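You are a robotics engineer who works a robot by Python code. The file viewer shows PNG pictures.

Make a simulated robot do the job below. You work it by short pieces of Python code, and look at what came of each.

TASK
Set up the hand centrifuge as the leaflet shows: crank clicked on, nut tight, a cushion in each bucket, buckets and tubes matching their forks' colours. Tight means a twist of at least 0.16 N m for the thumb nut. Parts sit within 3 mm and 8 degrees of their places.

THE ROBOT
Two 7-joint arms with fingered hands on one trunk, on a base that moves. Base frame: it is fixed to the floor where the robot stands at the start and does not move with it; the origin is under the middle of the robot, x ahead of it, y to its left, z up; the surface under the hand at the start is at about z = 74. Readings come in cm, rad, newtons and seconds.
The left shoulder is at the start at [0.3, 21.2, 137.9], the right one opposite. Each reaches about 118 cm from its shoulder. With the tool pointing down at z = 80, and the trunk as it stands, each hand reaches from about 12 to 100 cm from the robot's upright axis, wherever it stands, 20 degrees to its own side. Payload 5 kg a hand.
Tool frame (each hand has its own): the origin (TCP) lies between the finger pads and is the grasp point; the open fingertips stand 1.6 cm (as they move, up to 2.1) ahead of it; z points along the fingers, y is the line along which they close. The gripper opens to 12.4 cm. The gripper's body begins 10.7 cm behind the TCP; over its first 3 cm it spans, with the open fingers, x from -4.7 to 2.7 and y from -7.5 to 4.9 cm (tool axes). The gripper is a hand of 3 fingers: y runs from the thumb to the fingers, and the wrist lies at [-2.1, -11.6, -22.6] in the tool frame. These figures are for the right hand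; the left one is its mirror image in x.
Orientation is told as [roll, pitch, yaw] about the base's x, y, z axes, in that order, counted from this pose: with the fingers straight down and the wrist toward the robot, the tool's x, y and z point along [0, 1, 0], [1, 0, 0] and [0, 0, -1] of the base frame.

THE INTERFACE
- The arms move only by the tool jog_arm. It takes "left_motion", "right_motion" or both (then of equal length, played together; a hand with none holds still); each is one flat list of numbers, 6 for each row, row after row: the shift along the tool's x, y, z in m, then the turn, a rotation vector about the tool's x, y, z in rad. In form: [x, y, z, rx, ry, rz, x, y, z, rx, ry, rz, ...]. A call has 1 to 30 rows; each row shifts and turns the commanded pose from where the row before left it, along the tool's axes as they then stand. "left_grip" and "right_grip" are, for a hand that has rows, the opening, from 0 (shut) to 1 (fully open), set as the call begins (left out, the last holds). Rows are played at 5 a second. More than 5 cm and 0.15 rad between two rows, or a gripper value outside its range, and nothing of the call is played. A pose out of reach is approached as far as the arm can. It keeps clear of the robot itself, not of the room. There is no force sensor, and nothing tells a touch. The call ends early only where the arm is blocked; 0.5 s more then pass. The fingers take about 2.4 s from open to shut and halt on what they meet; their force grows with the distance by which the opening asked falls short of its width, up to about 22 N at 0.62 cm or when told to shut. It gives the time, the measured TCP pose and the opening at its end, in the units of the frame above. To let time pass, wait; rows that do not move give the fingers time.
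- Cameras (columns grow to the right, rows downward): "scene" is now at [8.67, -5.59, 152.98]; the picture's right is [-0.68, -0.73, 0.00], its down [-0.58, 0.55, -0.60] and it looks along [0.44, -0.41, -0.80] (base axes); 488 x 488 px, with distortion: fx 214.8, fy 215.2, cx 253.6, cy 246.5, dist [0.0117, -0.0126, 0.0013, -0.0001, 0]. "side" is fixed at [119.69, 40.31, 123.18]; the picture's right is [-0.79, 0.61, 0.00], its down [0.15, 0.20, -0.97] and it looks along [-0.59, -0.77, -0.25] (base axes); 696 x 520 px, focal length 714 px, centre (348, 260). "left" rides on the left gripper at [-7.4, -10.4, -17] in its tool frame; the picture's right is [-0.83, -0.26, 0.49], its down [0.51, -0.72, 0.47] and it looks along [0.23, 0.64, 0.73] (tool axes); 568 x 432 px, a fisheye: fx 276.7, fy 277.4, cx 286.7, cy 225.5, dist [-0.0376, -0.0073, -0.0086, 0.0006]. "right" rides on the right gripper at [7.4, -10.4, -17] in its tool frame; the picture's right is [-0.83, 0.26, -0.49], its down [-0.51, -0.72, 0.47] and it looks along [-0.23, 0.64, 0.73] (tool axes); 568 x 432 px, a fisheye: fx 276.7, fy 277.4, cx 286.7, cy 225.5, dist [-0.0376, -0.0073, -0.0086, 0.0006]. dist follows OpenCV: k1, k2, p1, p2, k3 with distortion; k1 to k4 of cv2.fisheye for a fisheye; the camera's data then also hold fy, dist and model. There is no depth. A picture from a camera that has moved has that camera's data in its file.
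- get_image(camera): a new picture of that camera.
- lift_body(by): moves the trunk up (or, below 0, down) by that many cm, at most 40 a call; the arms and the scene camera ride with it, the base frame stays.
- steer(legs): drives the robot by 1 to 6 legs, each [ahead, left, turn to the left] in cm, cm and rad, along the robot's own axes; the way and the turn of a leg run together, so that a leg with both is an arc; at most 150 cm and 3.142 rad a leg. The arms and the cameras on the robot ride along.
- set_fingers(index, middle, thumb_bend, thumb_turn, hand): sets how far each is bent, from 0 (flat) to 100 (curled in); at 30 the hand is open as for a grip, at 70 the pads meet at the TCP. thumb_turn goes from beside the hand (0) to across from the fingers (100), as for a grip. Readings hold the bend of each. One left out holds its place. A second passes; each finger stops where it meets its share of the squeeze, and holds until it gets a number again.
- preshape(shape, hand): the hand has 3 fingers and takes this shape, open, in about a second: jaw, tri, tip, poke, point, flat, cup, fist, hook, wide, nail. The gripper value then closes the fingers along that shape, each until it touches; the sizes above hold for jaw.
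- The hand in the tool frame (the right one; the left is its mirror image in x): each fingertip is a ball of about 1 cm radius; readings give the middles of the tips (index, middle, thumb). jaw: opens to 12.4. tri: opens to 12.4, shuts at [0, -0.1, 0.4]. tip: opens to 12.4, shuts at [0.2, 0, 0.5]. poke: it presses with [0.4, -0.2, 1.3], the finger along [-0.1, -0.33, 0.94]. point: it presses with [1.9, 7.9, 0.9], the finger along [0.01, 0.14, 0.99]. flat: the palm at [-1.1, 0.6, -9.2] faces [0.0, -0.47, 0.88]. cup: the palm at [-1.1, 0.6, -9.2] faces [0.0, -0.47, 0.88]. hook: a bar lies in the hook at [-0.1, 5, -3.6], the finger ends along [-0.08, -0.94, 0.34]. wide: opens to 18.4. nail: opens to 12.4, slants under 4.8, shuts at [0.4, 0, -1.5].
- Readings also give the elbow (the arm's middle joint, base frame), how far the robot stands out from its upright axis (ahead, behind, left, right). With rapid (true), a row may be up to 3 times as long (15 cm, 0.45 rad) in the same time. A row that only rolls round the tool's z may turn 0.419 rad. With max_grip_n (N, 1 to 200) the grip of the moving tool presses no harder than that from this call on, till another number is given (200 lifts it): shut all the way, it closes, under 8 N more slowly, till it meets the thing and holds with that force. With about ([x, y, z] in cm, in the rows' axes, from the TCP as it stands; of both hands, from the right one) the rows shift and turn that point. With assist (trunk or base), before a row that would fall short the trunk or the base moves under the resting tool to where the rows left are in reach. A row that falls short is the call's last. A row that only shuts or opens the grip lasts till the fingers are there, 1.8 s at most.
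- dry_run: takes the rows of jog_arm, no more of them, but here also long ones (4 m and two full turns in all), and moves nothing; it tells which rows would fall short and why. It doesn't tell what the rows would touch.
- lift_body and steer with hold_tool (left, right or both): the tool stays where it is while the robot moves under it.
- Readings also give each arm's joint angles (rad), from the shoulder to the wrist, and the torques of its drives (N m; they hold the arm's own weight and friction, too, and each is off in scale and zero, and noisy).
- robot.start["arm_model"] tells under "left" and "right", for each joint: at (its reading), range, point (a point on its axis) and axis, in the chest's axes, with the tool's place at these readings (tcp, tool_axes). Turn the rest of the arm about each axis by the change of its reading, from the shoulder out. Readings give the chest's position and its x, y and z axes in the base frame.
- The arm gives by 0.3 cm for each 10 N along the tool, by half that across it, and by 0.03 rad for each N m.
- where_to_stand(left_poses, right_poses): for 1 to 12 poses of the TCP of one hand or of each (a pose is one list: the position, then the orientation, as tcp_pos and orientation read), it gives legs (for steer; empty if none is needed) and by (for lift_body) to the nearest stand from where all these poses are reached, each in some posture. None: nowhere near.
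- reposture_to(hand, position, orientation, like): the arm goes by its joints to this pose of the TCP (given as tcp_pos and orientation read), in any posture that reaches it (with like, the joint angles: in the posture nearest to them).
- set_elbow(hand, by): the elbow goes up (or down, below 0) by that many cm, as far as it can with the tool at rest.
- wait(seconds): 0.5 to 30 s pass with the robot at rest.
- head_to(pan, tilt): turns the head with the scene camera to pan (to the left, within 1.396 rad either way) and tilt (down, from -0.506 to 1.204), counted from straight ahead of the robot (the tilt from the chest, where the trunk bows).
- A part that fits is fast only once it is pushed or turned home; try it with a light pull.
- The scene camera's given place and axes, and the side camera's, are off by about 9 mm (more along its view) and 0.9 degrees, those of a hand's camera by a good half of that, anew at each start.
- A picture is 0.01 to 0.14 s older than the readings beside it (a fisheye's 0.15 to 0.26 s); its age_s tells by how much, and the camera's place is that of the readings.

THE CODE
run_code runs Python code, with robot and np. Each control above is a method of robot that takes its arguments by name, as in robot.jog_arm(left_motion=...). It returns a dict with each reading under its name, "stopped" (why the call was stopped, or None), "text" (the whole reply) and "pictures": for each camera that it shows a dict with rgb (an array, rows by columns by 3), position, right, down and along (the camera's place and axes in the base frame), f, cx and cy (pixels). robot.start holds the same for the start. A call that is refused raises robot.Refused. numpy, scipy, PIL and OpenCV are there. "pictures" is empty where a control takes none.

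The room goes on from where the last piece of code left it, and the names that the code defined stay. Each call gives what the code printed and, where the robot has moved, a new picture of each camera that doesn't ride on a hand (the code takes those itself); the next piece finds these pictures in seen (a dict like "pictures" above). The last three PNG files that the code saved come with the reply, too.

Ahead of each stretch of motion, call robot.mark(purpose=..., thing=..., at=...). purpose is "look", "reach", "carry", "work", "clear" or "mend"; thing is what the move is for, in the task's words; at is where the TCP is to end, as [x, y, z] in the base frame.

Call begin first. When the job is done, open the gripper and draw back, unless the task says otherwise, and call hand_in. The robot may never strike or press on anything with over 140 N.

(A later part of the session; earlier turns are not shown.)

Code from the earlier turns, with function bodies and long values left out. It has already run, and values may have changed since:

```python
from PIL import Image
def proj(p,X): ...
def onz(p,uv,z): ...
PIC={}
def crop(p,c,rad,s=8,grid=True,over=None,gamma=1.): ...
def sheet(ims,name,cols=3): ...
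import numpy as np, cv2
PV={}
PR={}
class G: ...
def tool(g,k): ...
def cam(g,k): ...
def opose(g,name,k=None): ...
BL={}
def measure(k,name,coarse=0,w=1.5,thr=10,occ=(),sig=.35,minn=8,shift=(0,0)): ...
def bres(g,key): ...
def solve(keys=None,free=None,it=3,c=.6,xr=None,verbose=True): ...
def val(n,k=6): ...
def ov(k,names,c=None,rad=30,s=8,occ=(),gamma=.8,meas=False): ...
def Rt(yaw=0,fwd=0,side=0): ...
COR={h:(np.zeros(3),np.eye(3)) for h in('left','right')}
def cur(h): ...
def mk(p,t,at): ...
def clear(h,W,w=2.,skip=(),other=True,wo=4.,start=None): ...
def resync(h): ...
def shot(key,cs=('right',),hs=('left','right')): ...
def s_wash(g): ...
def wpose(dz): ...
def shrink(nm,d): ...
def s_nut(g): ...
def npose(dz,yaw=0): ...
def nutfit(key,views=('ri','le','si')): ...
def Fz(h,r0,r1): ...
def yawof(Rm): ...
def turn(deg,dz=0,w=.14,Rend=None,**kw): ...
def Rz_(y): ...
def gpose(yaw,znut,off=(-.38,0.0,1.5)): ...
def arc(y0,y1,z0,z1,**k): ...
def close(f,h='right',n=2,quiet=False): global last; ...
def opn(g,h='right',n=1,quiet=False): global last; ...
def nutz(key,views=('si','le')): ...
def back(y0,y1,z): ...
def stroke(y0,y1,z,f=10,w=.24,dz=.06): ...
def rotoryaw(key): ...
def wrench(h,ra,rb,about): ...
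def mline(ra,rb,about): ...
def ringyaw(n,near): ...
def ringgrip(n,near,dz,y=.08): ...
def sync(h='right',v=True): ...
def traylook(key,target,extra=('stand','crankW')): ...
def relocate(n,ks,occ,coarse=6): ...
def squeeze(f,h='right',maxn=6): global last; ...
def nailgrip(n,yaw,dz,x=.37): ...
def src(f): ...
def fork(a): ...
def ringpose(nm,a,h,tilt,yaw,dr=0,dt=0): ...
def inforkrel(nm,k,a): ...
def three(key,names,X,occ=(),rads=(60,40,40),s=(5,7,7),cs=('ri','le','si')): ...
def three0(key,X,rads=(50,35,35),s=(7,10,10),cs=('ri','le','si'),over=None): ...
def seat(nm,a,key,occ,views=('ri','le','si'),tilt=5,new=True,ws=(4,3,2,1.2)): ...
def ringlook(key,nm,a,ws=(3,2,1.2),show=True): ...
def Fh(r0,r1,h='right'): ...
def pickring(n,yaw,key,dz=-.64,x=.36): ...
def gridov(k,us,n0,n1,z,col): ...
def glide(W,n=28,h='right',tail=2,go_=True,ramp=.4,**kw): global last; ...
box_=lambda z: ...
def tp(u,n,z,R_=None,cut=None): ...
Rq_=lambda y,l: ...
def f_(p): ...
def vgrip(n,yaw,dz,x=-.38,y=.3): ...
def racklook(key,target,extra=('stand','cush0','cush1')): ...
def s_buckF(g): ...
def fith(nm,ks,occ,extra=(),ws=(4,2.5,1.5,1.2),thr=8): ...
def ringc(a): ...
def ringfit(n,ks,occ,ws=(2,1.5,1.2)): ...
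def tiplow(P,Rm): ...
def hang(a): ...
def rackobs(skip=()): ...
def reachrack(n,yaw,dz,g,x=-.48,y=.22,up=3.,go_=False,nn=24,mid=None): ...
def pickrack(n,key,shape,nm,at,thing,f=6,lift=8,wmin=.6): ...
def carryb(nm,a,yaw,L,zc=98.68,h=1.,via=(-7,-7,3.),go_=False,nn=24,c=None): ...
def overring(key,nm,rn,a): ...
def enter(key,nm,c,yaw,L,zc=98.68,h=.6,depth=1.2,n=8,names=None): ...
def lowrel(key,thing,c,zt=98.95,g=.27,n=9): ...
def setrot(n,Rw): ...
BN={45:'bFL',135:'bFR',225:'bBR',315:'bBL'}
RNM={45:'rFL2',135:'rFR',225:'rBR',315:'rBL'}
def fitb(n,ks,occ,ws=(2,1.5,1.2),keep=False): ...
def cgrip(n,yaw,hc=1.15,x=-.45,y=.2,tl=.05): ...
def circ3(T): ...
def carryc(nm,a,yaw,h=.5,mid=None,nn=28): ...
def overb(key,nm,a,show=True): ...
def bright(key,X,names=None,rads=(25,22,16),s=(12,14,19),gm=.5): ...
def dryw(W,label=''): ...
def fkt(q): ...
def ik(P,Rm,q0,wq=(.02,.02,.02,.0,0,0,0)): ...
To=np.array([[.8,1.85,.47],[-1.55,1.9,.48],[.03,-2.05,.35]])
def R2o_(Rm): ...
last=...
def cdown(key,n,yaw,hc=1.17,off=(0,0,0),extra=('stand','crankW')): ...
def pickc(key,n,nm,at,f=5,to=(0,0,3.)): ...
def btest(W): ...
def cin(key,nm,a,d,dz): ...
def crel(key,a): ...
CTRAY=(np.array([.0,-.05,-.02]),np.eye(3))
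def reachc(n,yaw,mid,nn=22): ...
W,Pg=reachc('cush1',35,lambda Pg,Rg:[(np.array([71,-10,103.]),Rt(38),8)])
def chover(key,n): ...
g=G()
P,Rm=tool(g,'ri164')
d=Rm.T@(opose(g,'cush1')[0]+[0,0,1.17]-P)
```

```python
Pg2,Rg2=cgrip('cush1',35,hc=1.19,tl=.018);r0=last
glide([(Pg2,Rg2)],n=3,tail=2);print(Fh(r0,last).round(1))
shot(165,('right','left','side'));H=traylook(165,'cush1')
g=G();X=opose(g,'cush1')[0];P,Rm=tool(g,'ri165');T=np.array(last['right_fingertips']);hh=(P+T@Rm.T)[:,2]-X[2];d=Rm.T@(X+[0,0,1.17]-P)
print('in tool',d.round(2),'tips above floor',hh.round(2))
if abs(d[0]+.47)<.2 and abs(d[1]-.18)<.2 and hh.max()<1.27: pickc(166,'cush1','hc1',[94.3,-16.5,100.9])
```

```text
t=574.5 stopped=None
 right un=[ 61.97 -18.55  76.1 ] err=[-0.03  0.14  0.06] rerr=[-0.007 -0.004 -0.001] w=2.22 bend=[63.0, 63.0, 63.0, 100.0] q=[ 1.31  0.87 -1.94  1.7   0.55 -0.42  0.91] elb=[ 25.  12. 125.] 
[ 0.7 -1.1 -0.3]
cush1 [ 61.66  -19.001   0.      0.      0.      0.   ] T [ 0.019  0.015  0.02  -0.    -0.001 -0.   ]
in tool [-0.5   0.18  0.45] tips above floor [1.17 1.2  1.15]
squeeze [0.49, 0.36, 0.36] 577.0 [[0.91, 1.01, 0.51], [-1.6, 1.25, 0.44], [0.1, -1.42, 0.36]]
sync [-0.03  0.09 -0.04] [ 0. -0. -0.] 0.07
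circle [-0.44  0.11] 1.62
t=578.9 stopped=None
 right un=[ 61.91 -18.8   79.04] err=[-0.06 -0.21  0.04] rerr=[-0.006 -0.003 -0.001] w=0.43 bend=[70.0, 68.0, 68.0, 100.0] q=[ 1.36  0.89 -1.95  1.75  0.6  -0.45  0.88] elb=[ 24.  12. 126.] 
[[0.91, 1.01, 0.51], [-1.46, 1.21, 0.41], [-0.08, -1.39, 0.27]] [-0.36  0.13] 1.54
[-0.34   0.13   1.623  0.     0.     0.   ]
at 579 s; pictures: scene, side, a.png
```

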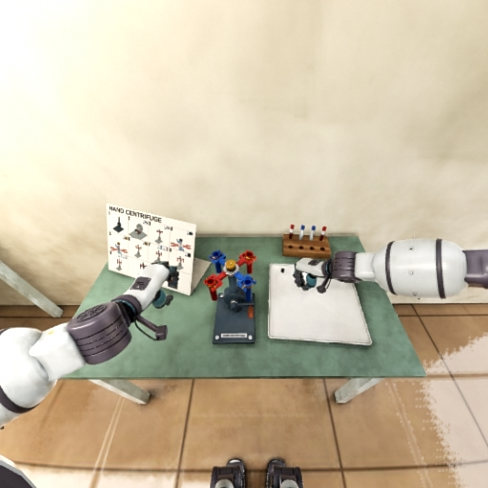

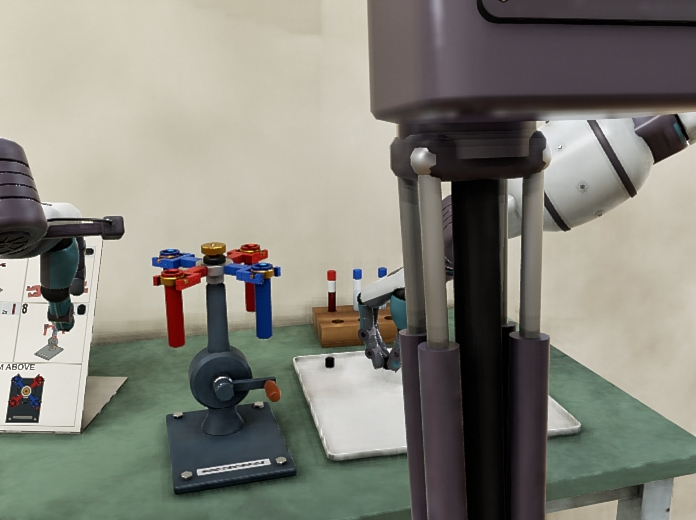

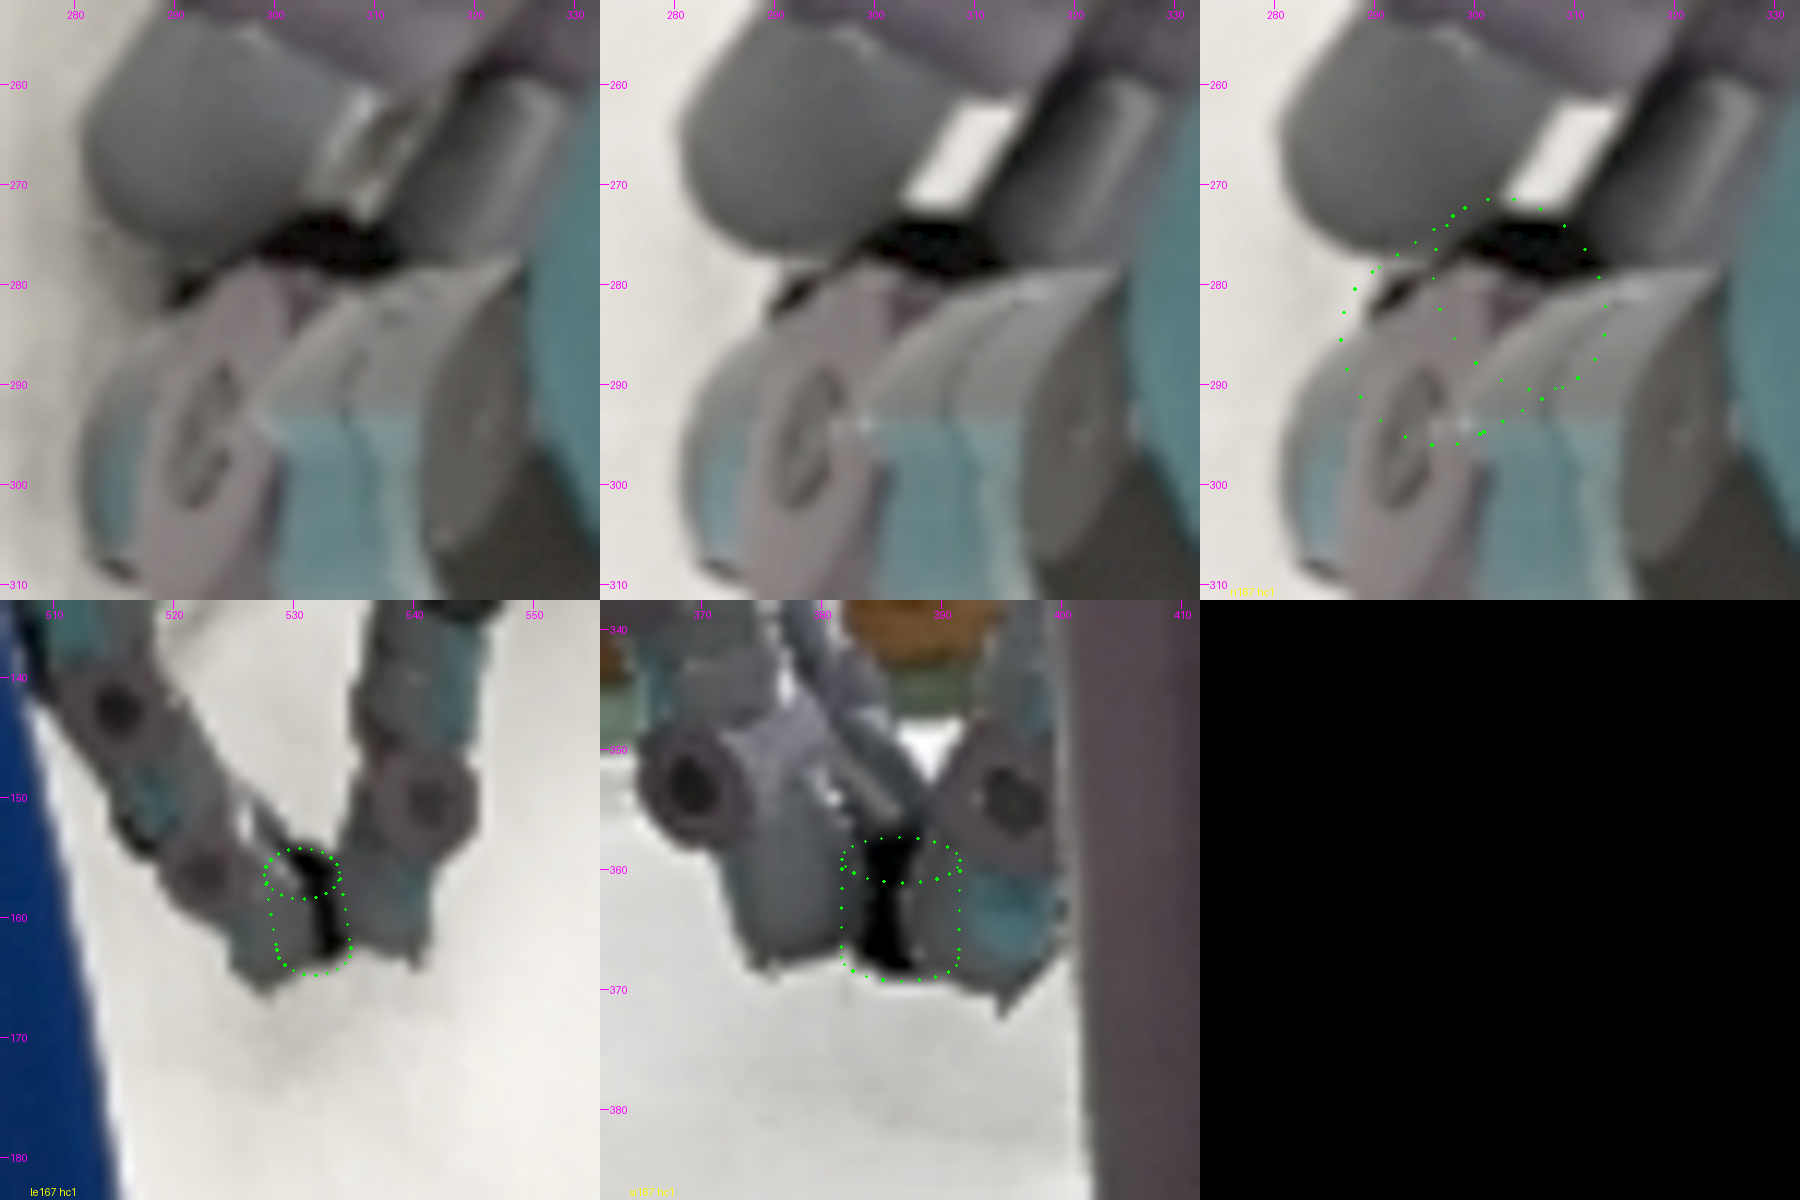

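```python
PV['hc1.0']=-.5;PV['hc1.1']=.12
W=carryc('hc1',315,55,mid=lambda P,Rg,Ph,Rh:[(np.array([68,-20,104.]),Rt(40),10),(np.array([84,-20,105.]),Rh,6)],nn=27)
assert btest(W)
glide(W,n=27,tail=3);print(last['right_fingertips'],circ3(last['right_fingertips']))
H=overb(168,'hc1',315)
X=opose(G(),'bBL')[0]+[0,0,.6]
sheet(bright(168,X,gm=.6)+bright(168,X,['hc1','bBL'],gm=.6),'a.png',3)
```

```text
{'column': (4.2, 10, [92.0, -17.0, 105.0]), 'rotor': (4.1, 10, [94.0, -16.0, 105.0]), 'hang': (3.8, 0, [93.0, -17.0, 105.0]), 'table': (2.9, 10, [62.0, -19.0, 79.0])}
max step [3.071 0.047] every row is in reach
branch every row is in reach
t=585.6 stopped=None
 right un=[ 94.28 -16.32 101.68] err=[0.02 0.01 0.16] rerr=[-0.    -0.004  0.   ] w=0.38 bend=[70.0, 68.0, 69.0, 100.0] q=[ 1.73  0.44 -1.92  1.87  1.02 -0.68  0.77] elb=[ 42.  -2. 138.] 
[[0.82, 0.97, 0.38], [-1.57, 1.19, 0.46], [0.03, -1.43, 0.4]] (array([-0.47,  0.06]), 1.58)
T [ 0.022  0.131 -0.135 -0.002 -0.     0.004] part [ 94.17 -16.74  99.93] mouth [ 94.06 -16.86  99.32] diff [0.11 0.12 0.62]
at 586 s; pictures: scene, side, a.png
```

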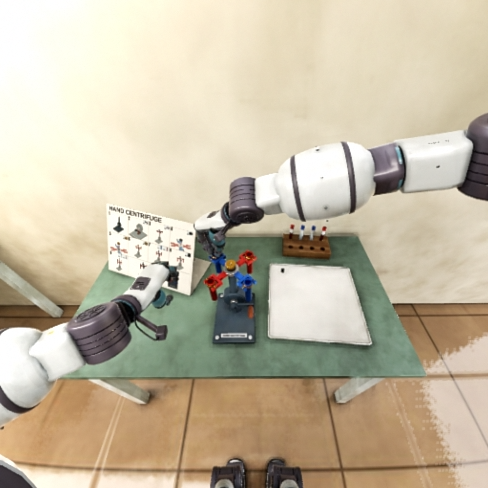

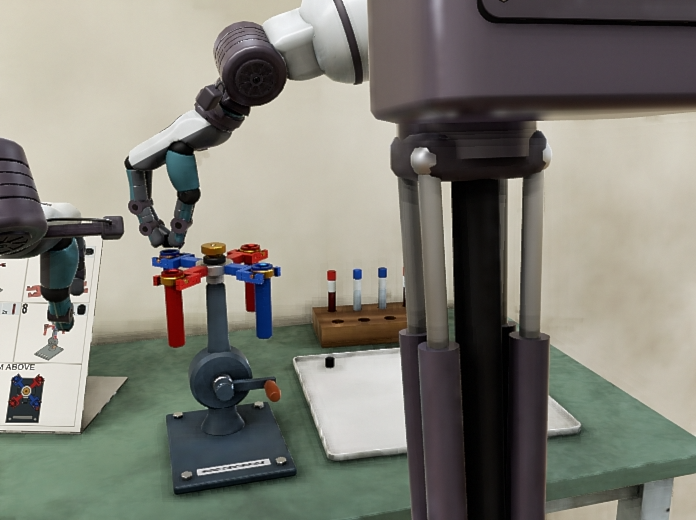

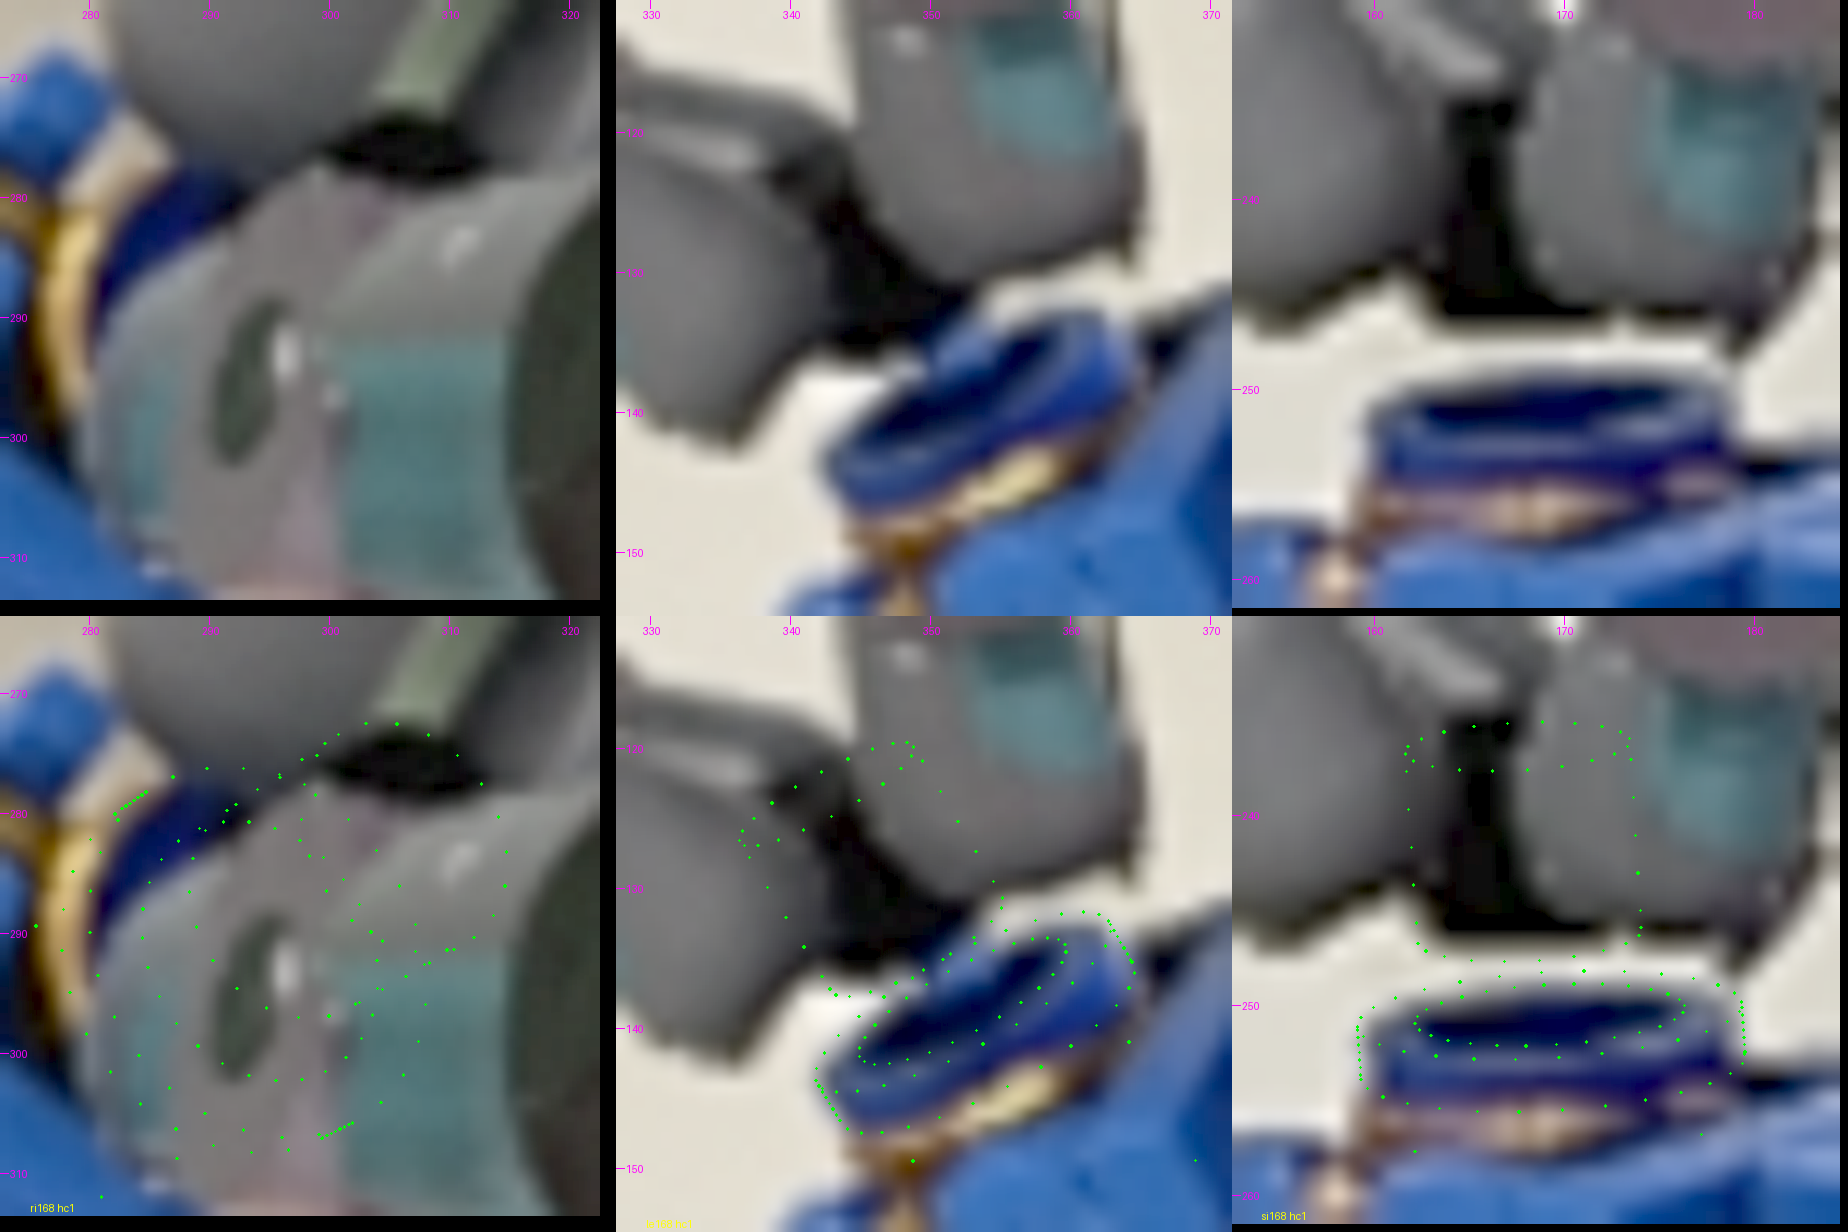

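```python
def refitb(key,a,nm,H,Ttight=True):
    k=str(key);n=BN[a];oth=[x for x in BN.values() if x!=n]
    for kk in [q for q in BL if q[1]==n]: BL.pop(kk)
    for w in(2.5,1.5,1.2):
        for c in('ri','le','si'): measure(c+k,n,w=w,occ=[H,nm,'nutW','rotorW','stand']+oth+list(RNM.values()))
        ks=[q for q in BL if q[1]==n]+[('ri'+k,'rotorW')]
        solve(ks,lambda x:x.startswith((n+'.','Tri'+k+'.')),verbose=False)
    g=G();p,Rm=opose(g,nm,'ri'+k);q,Rq=opose(g,n)
    print('T',val('Tri'+k),'mouth',q.round(2),Rq[:,2].round(3),'diff',(p-q).round(2),[(c,len(BL[(c+k,n)]['i']),float(np.median(np.abs(bres(g,(c+k,n)))).round(2))) for c in('ri','le','si') if (c+k,n) in BL])
PR['Tri168.2']=(-.03,.025)
refitb(168,315,'hc1',H)
X=opose(G(),'bBL')[0]+[0,0,-1]
sheet([ov(c+'168',['bBL','rotorW'],c=proj(cam(G(),c+'168'),X[None])[0],rad=r_,s=s_,occ=[H],gamma=.7) for c,r_,s_ in(('ri',45,10),('le',45,10))],'a.png',3)
```

```text
T [ 0.018  0.139 -0.104 -0.002 -0.001  0.004] mouth [ 94.08 -16.79  99.34] [-0.003  0.02   1.   ] diff [0.09 0.06 0.63] [('ri', 44, 0.25), ('le', 110, 0.3), ('si', 92, 0.31)]
at 586 s; pictures: a.png
```

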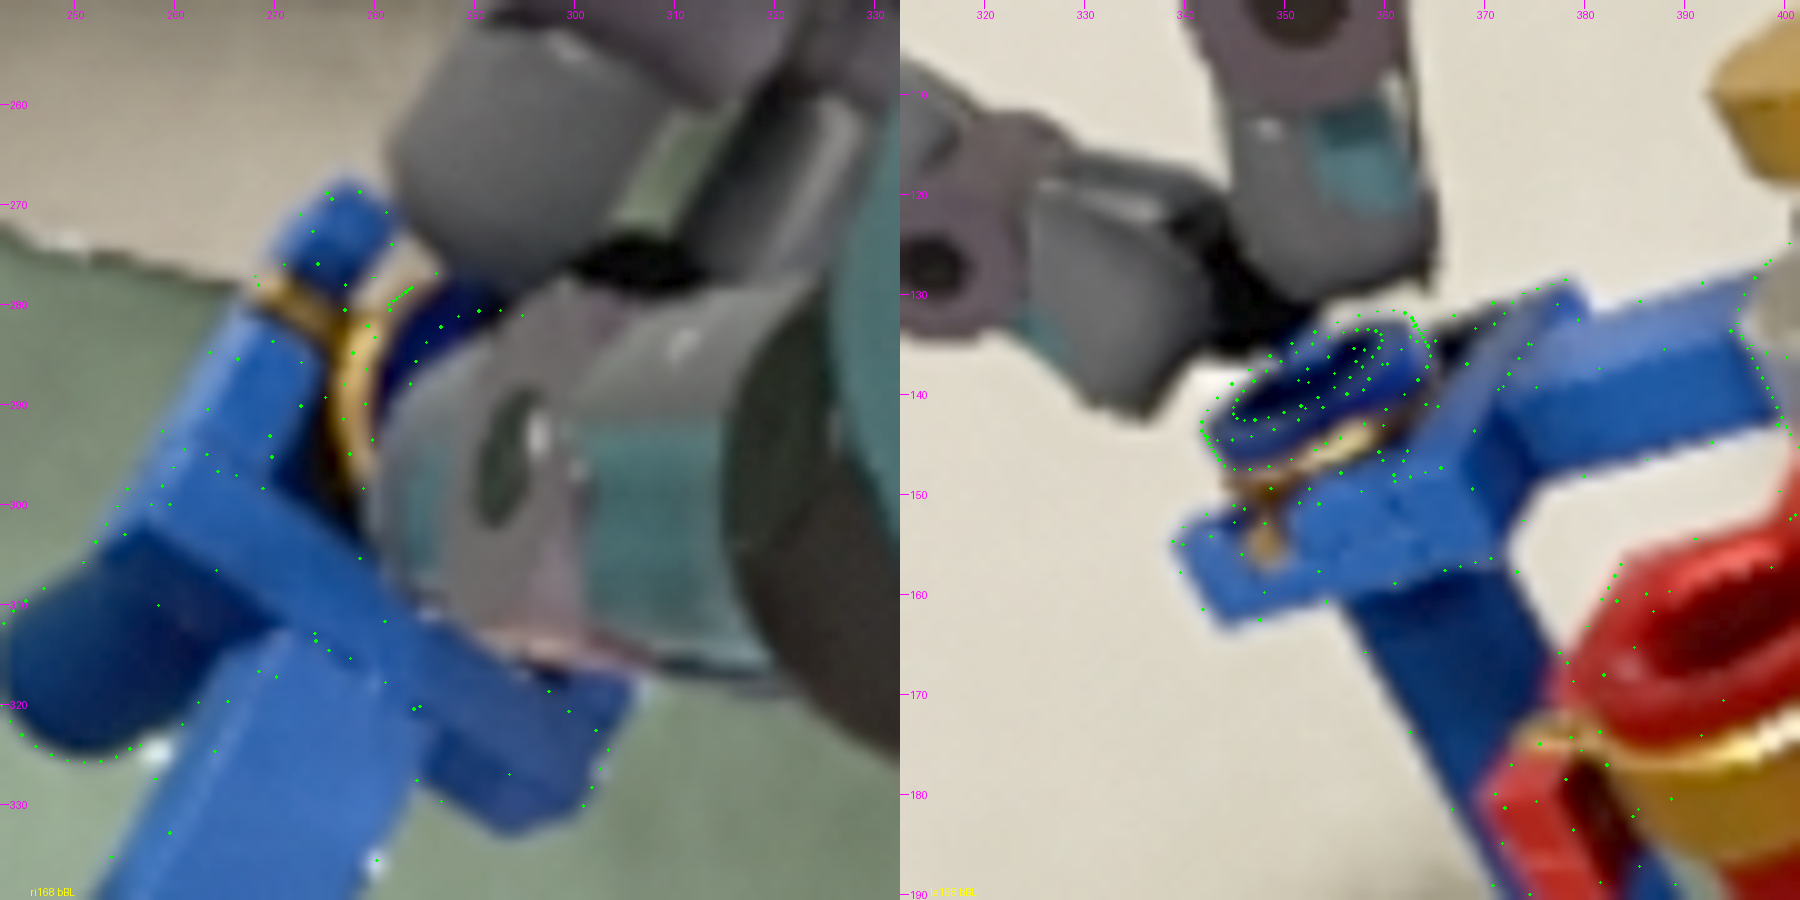

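```python
for i,v in enumerate((94.09,-16.95,99.31,0,0)): PV['bBL.%d'%i]=v
cin(169,'hc1',315,(-.08,-.2),.72)
```

```text
t=587.3 stopped=None
 right un=[ 94.15 -16.43 100.87] err=[-0.03  0.1   0.07] rerr=[-0.    -0.004  0.   ] w=0.38 bend=[70.0, 68.0, 69.0, 100.0] q=[ 1.72  0.43 -1.93  1.86  1.02 -0.68  0.76] elb=[ 42.  -2. 138.] 
[-1.1  0.4  0.8] [[0.82, 0.97, 0.38], [-1.57, 1.19, 0.46], [0.03, -1.43, 0.4]] (array([-0.47,  0.06]), 1.58)
T [ 0.063  0.02   0.002 -0.003  0.001  0.004] part [ 94.09 -17.02  99.26] mouth [ 94.09 -16.95  99.31] diff [ 0.   -0.07 -0.05]
at 587 s; pictures: scene, side, a.png
```

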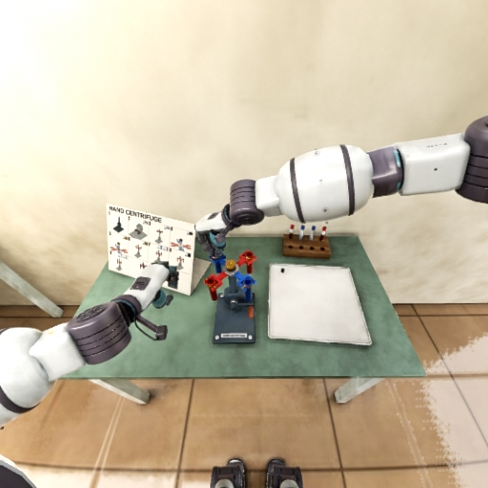

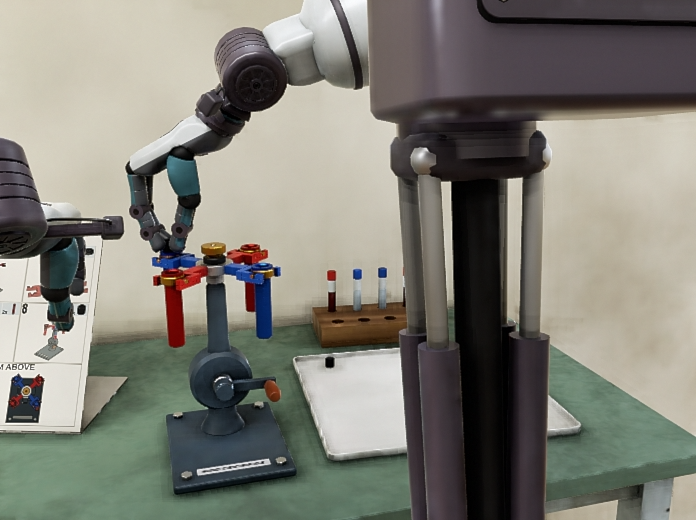

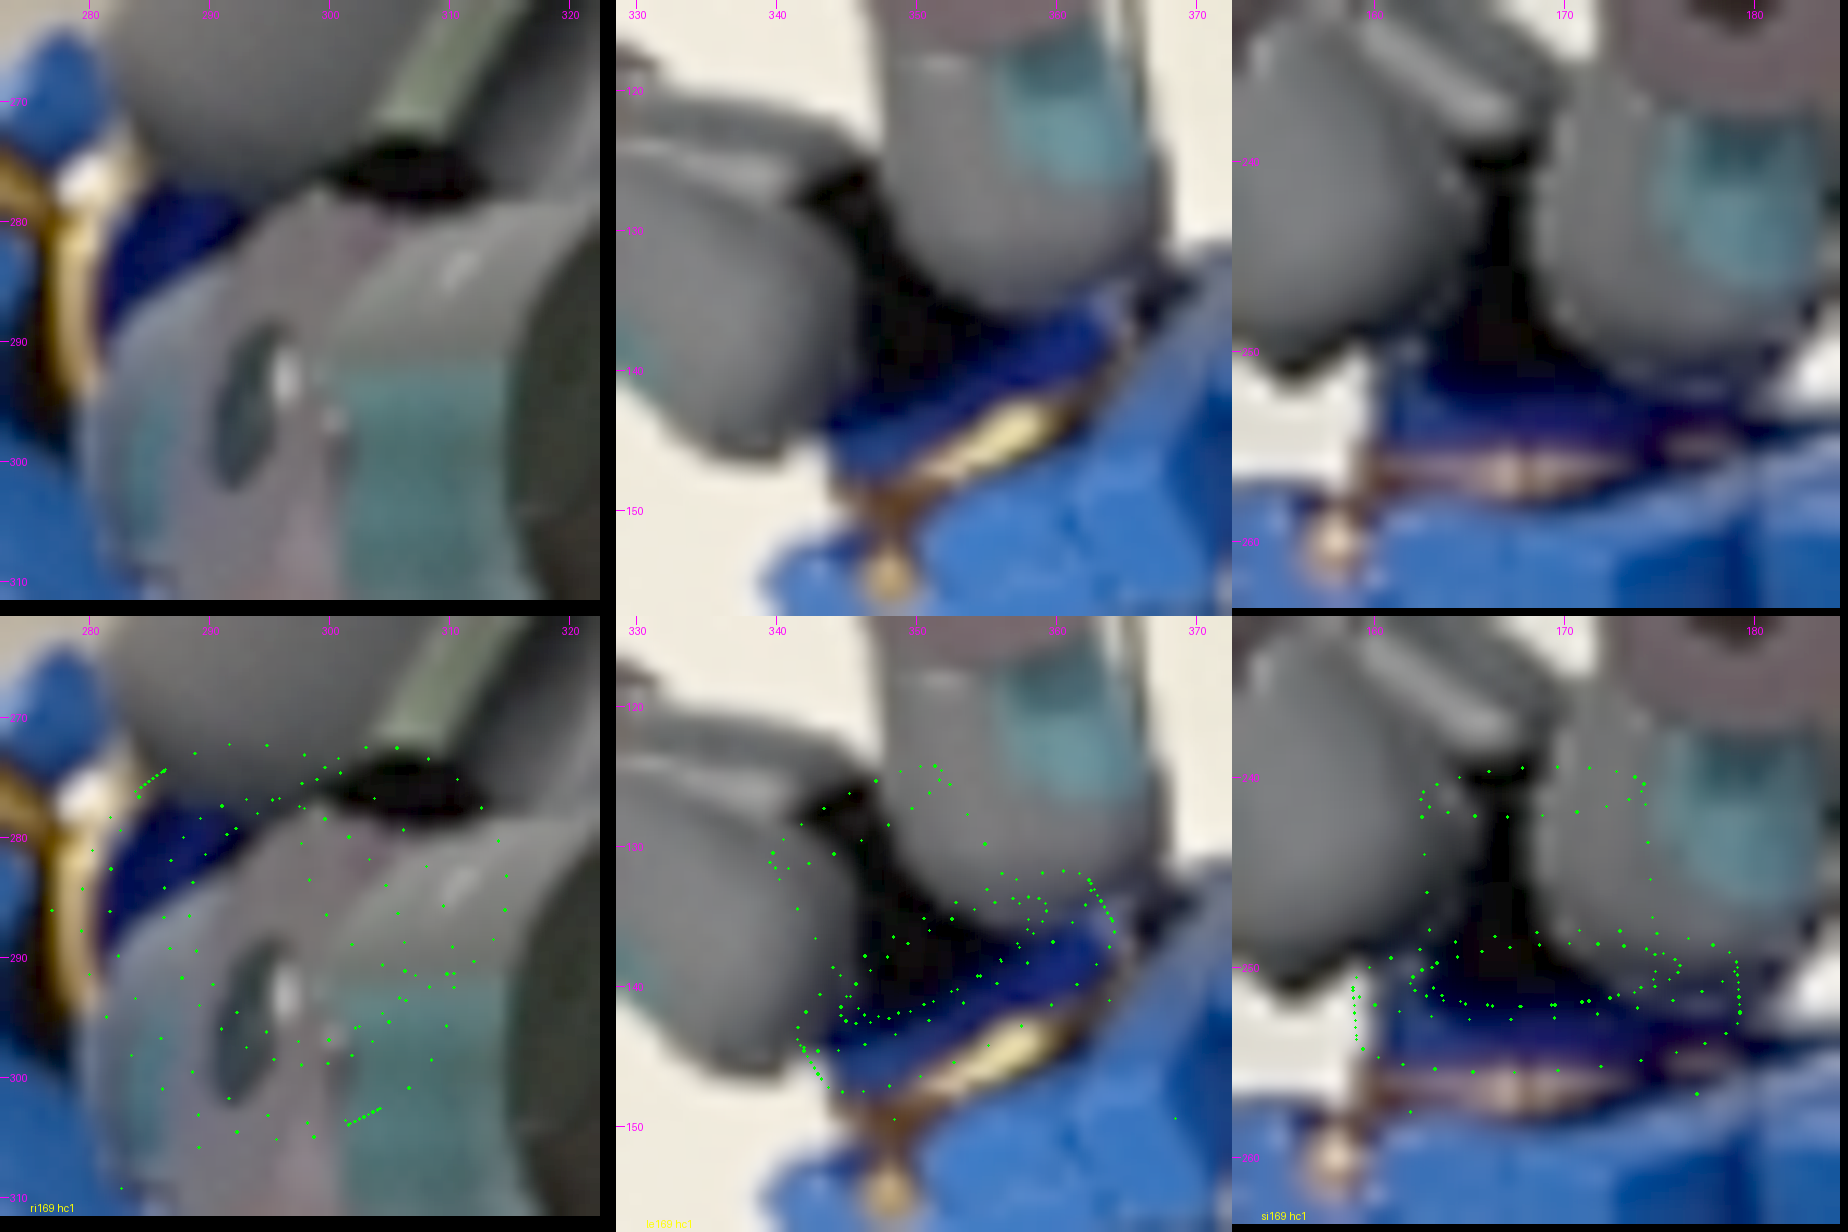

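```python
crel(170,315)
g=G();c163=cam(g,'ri163');print([onz(c163,np.array(q,float),75.3)[0].round(1).tolist() for q in((306,161),(330,180),(250,166),(440,385))])
X=opose(g,'cush0')[0]
for yaw in(35,45,55,65):
    Pg,Rg=cgrip('cush0',yaw,tl=.025);print(yaw,(Pg+To@Rg.T)[:,:2].round(2).tolist())
W,Pg=reachc('cush0',45,lambda Pg,Rg:[(np.array([76,-23,104.]),Rt(48),7)],nn=24)
```

```text
t=588.8 stopped=None
 right un=[ 94.15 -16.43 100.88] err=[-0.03  0.1   0.08] rerr=[-0.    -0.004  0.   ] w=1.51 bend=[66.0, 65.0, 65.0, 100.0] q=[ 1.72  0.43 -1.93  1.86  1.02 -0.68  0.76] elb=[ 42.  -2. 138.] 
[[0.91, 1.7, 0.46], [-1.66, 1.76, 0.48], [0.02, -1.94, 0.36]]
sync [ 0.03 -0.    0.03] [0. 0. 0.] 0.09
[[73.6, -32.0, 75.3], [70.2, -33.7, 75.3], [74.3, -23.3, 75.3], [40.5, -29.2, 75.3]]
35 [[70.55, -29.53], [68.66, -30.92], [67.68, -26.78]]
45 [[70.63, -29.18], [69.01, -30.88], [67.33, -26.97]]
55 [[70.65, -28.82], [69.34, -30.78], [67.01, -27.21]]
65 [[70.61, -28.46], [69.66, -30.61], [66.75, -27.51]]
{'column': (4.1, 10, [92.0, -18.0, 105.0]), 'rotor': (4.4, 10, [85.0, -20.0, 105.0]), 'hang': (3.9, 10, [84.0, -20.0, 105.0]), 'table': (-0.1, 10, [69.0, -28.0, 76.0])}
max step [3.216 0.02 ] every row is in reach
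at 589 s; pictures: scene, side, a.png
```

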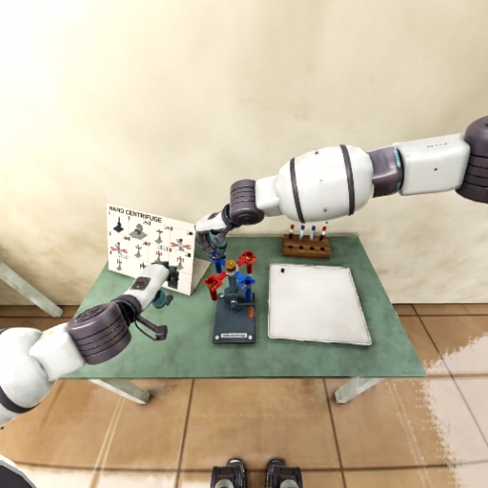

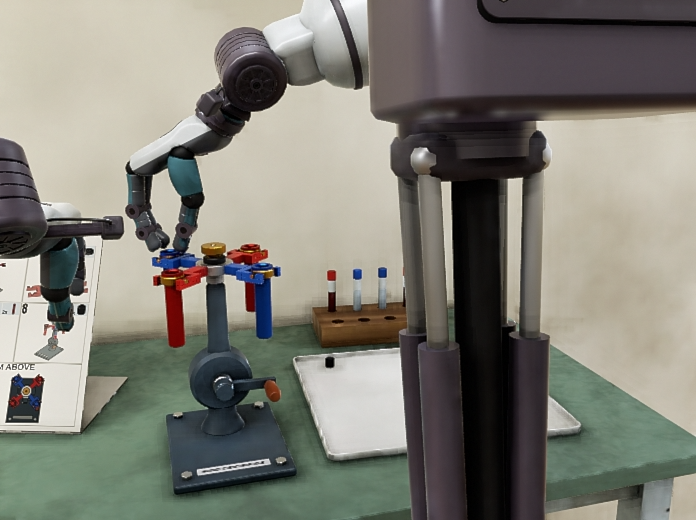

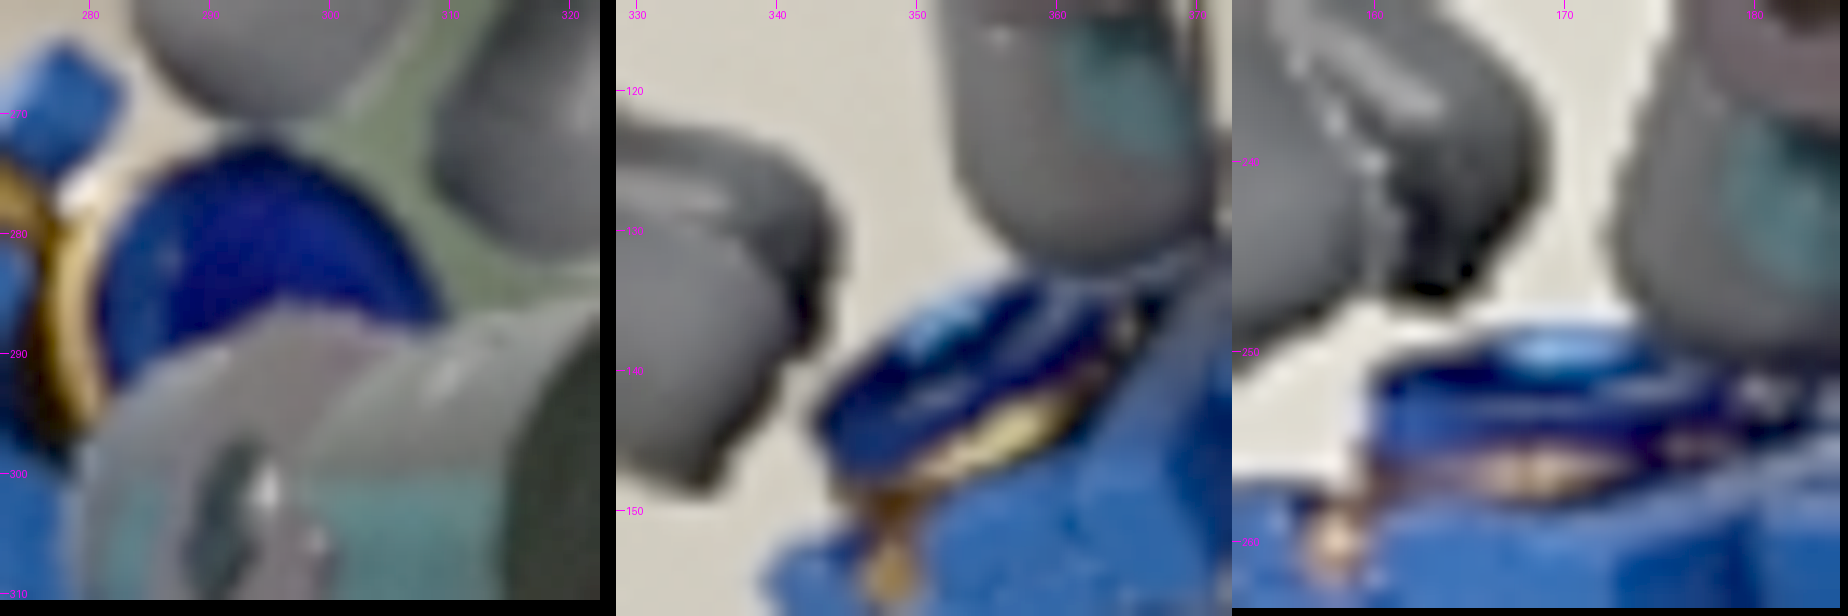

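```python
_cg=cgrip
def cgrip(n,yaw,hc=1.15,x=-.47,y=.18,tl=.022): return _cg(n,yaw,hc,x,y,tl)
W,Pg=reachc('cush0',48,lambda Pg,Rg:[(np.array([76,-23,104.]),Rt(48),7)],nn=23)
assert btest(W+[(Pg,W[-1][1]),(Pg+[0,0,10],W[-1][1]),(np.array([72,-24,104.]),Rt(48))])
mk('reach','cushion',Pg)
glide(W,n=23,tail=3,rg=.17)
chover(171,'cush0')
g=G();X=opose(g,'cush0')[0]
rim=np.array([[u,-32.3+(68.6-u)*.065,75.3] for u in np.arange(62,74,.5)])
sheet([crop(PIC['ri171'],(300,275),70,6,over=[(proj(cam(g,'ri171'),rim),(255,0,0))]),crop(PIC['si171'],(330,355),35,12,over=[(proj(cam(g,'si171'),rim),(255,0,0))])],'b.png',3)
```

```text
{'column': (4.1, 10, [92.0, -18.0, 105.0]), 'rotor': (4.4, 10, [85.0, -20.0, 105.0]), 'hang': (3.9, 10, [84.0, -20.0, 105.0]), 'table': (0.0, 10, [69.0, -28.0, 76.0])}
max step [3.363 0.021] every row is in reach
branch every row is in reach
t=594.4 stopped=None
 right un=[ 68.62 -28.39  77.97] err=[-0.13 -0.02  0.04] rerr=[-0.001  0.003 -0.003] w=1.95 bend=[63.0, 63.0, 63.0, 100.0] q=[ 1.47  0.62 -2.09  1.4   1.4  -0.25  0.1 ] elb=[ 34.   3. 128.] 
cush0 [ 68.588 -28.903   0.      0.      0.      0.   ] T [-0.082  0.045 -0.029  0.001  0.001 -0.001]
[[0.89, 2.05, 0.48], [-1.65, 2.0, 0.5], [-0.02, -2.18, 0.43]]
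in tool [-0.4   0.29  2.35] [-0.14  0.04  1.96]
at 594 s; pictures: scene, side, a.png, b.png
```

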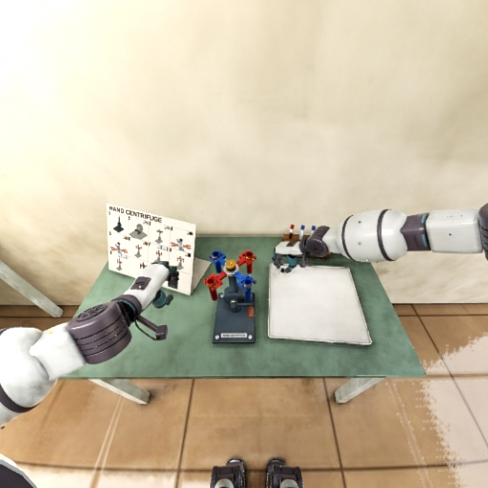

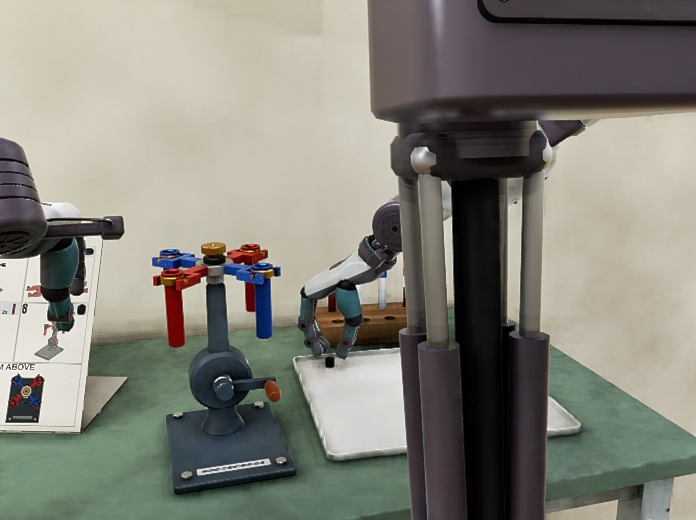

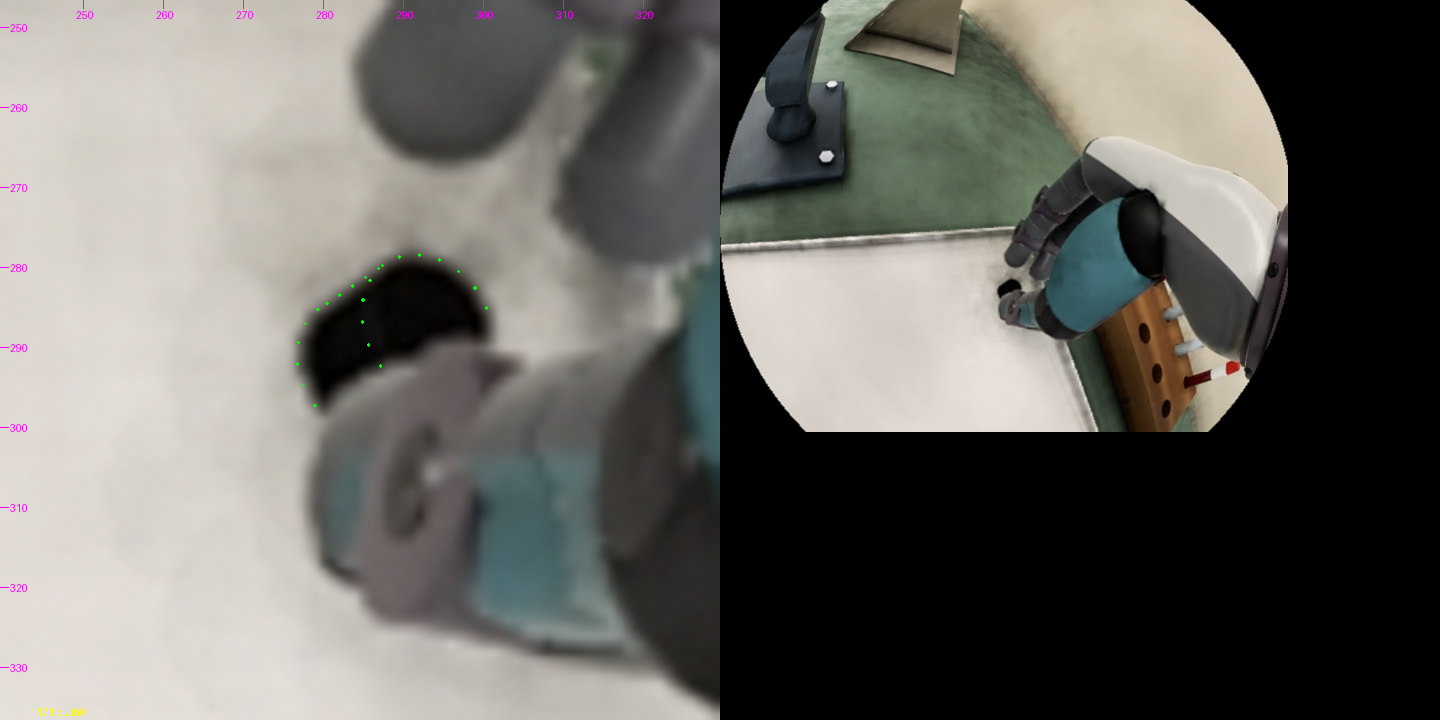

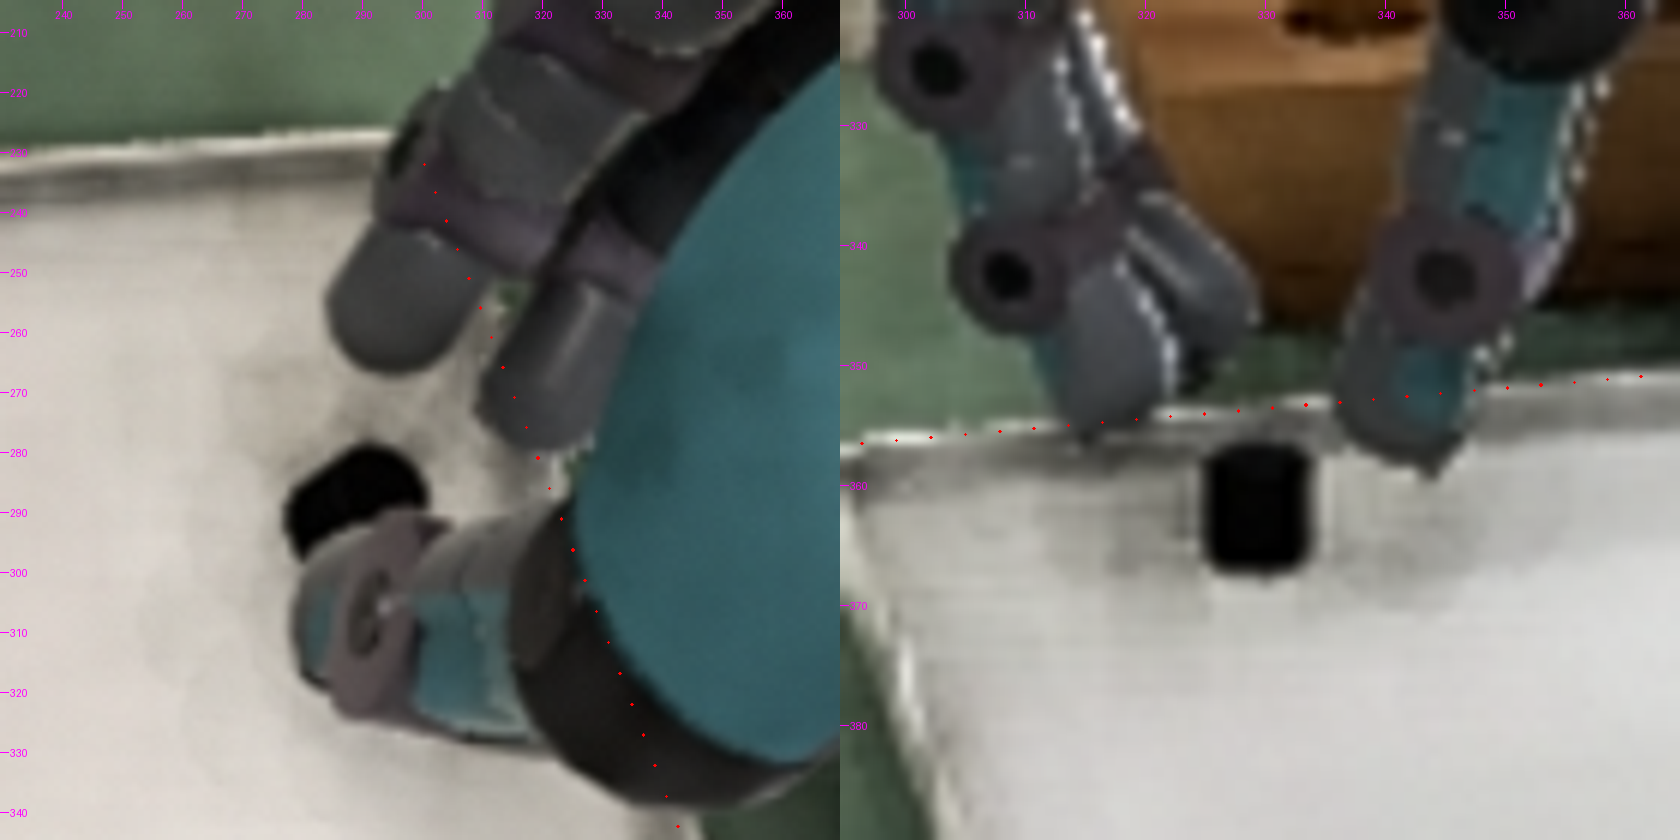

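```python
cdown(172,'cush0',48,hc=1.19)
g=G();X=opose(g,'cush0')[0];P,Rm=tool(g,'ri172');T=np.array(last['right_fingertips']);hh=(P+T@Rm.T)[:,2]-X[2];d=Rm.T@(X+[0,0,1.17]-P)
if abs(d[0]+.47)<.2 and abs(d[1]-.18)<.2 and hh.max()<1.28: pickc(173,'cush0','hc0',[83.3,-16.4,100.9])
```

```text
cor right [-0.141 -0.007  0.039] [ 0.001  0.005 -0.003]
tips at [[70.89, -29.14, 75.61], [69.15, -31.0, 75.59], [67.14, -26.99, 75.57]]
t=596.7 stopped=None
 right un=[ 68.96 -28.48  76.06] err=[ 0.05 -0.05  0.05] rerr=[-0.001  0.003 -0.007] w=1.95 bend=[63.0, 63.0, 63.0, 100.0] q=[ 1.41  0.61 -2.03  1.37  1.42 -0.26  0.04] elb=[ 34.   4. 125.] 
[ 0.9 -0.2 -3.9]
cush0 [ 68.588 -28.903   0.      0.      0.      0.   ] T [-0.072  0.086 -0.042  0.002  0.    -0.001]
in tool [-0.54  0.14  0.44] tips above floor [1.2  1.17 1.2 ]
squeeze [0.12, 0.06] 598.6 [[0.73, 0.84, 0.45], [-1.65, 1.2, 0.59], [-0.03, -1.56, 0.46]]
sync [0.03 0.03 0.01] [-0.    -0.001 -0.   ] 0.11
circle [-0.62 -0.05] 1.62
t=600.5 stopped=None
 right un=[ 68.83 -28.41  78.89] err=[-0.1  -0.01 -0.13] rerr=[-0.001  0.002 -0.004] w=0.16 bend=[70.0, 68.0, 68.0, 100.0] q=[ 1.44  0.64 -2.02  1.42  1.38 -0.29  0.08] elb=[ 33.   4. 127.] 
[[0.73, 0.84, 0.45], [-1.65, 1.2, 0.59], [-0.03, -1.56, 0.46]] [-0.62 -0.05] 1.62
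[-0.6   -0.05   1.626  0.     0.     0.   ]
at 601 s; pictures: scene, side, a.png
```

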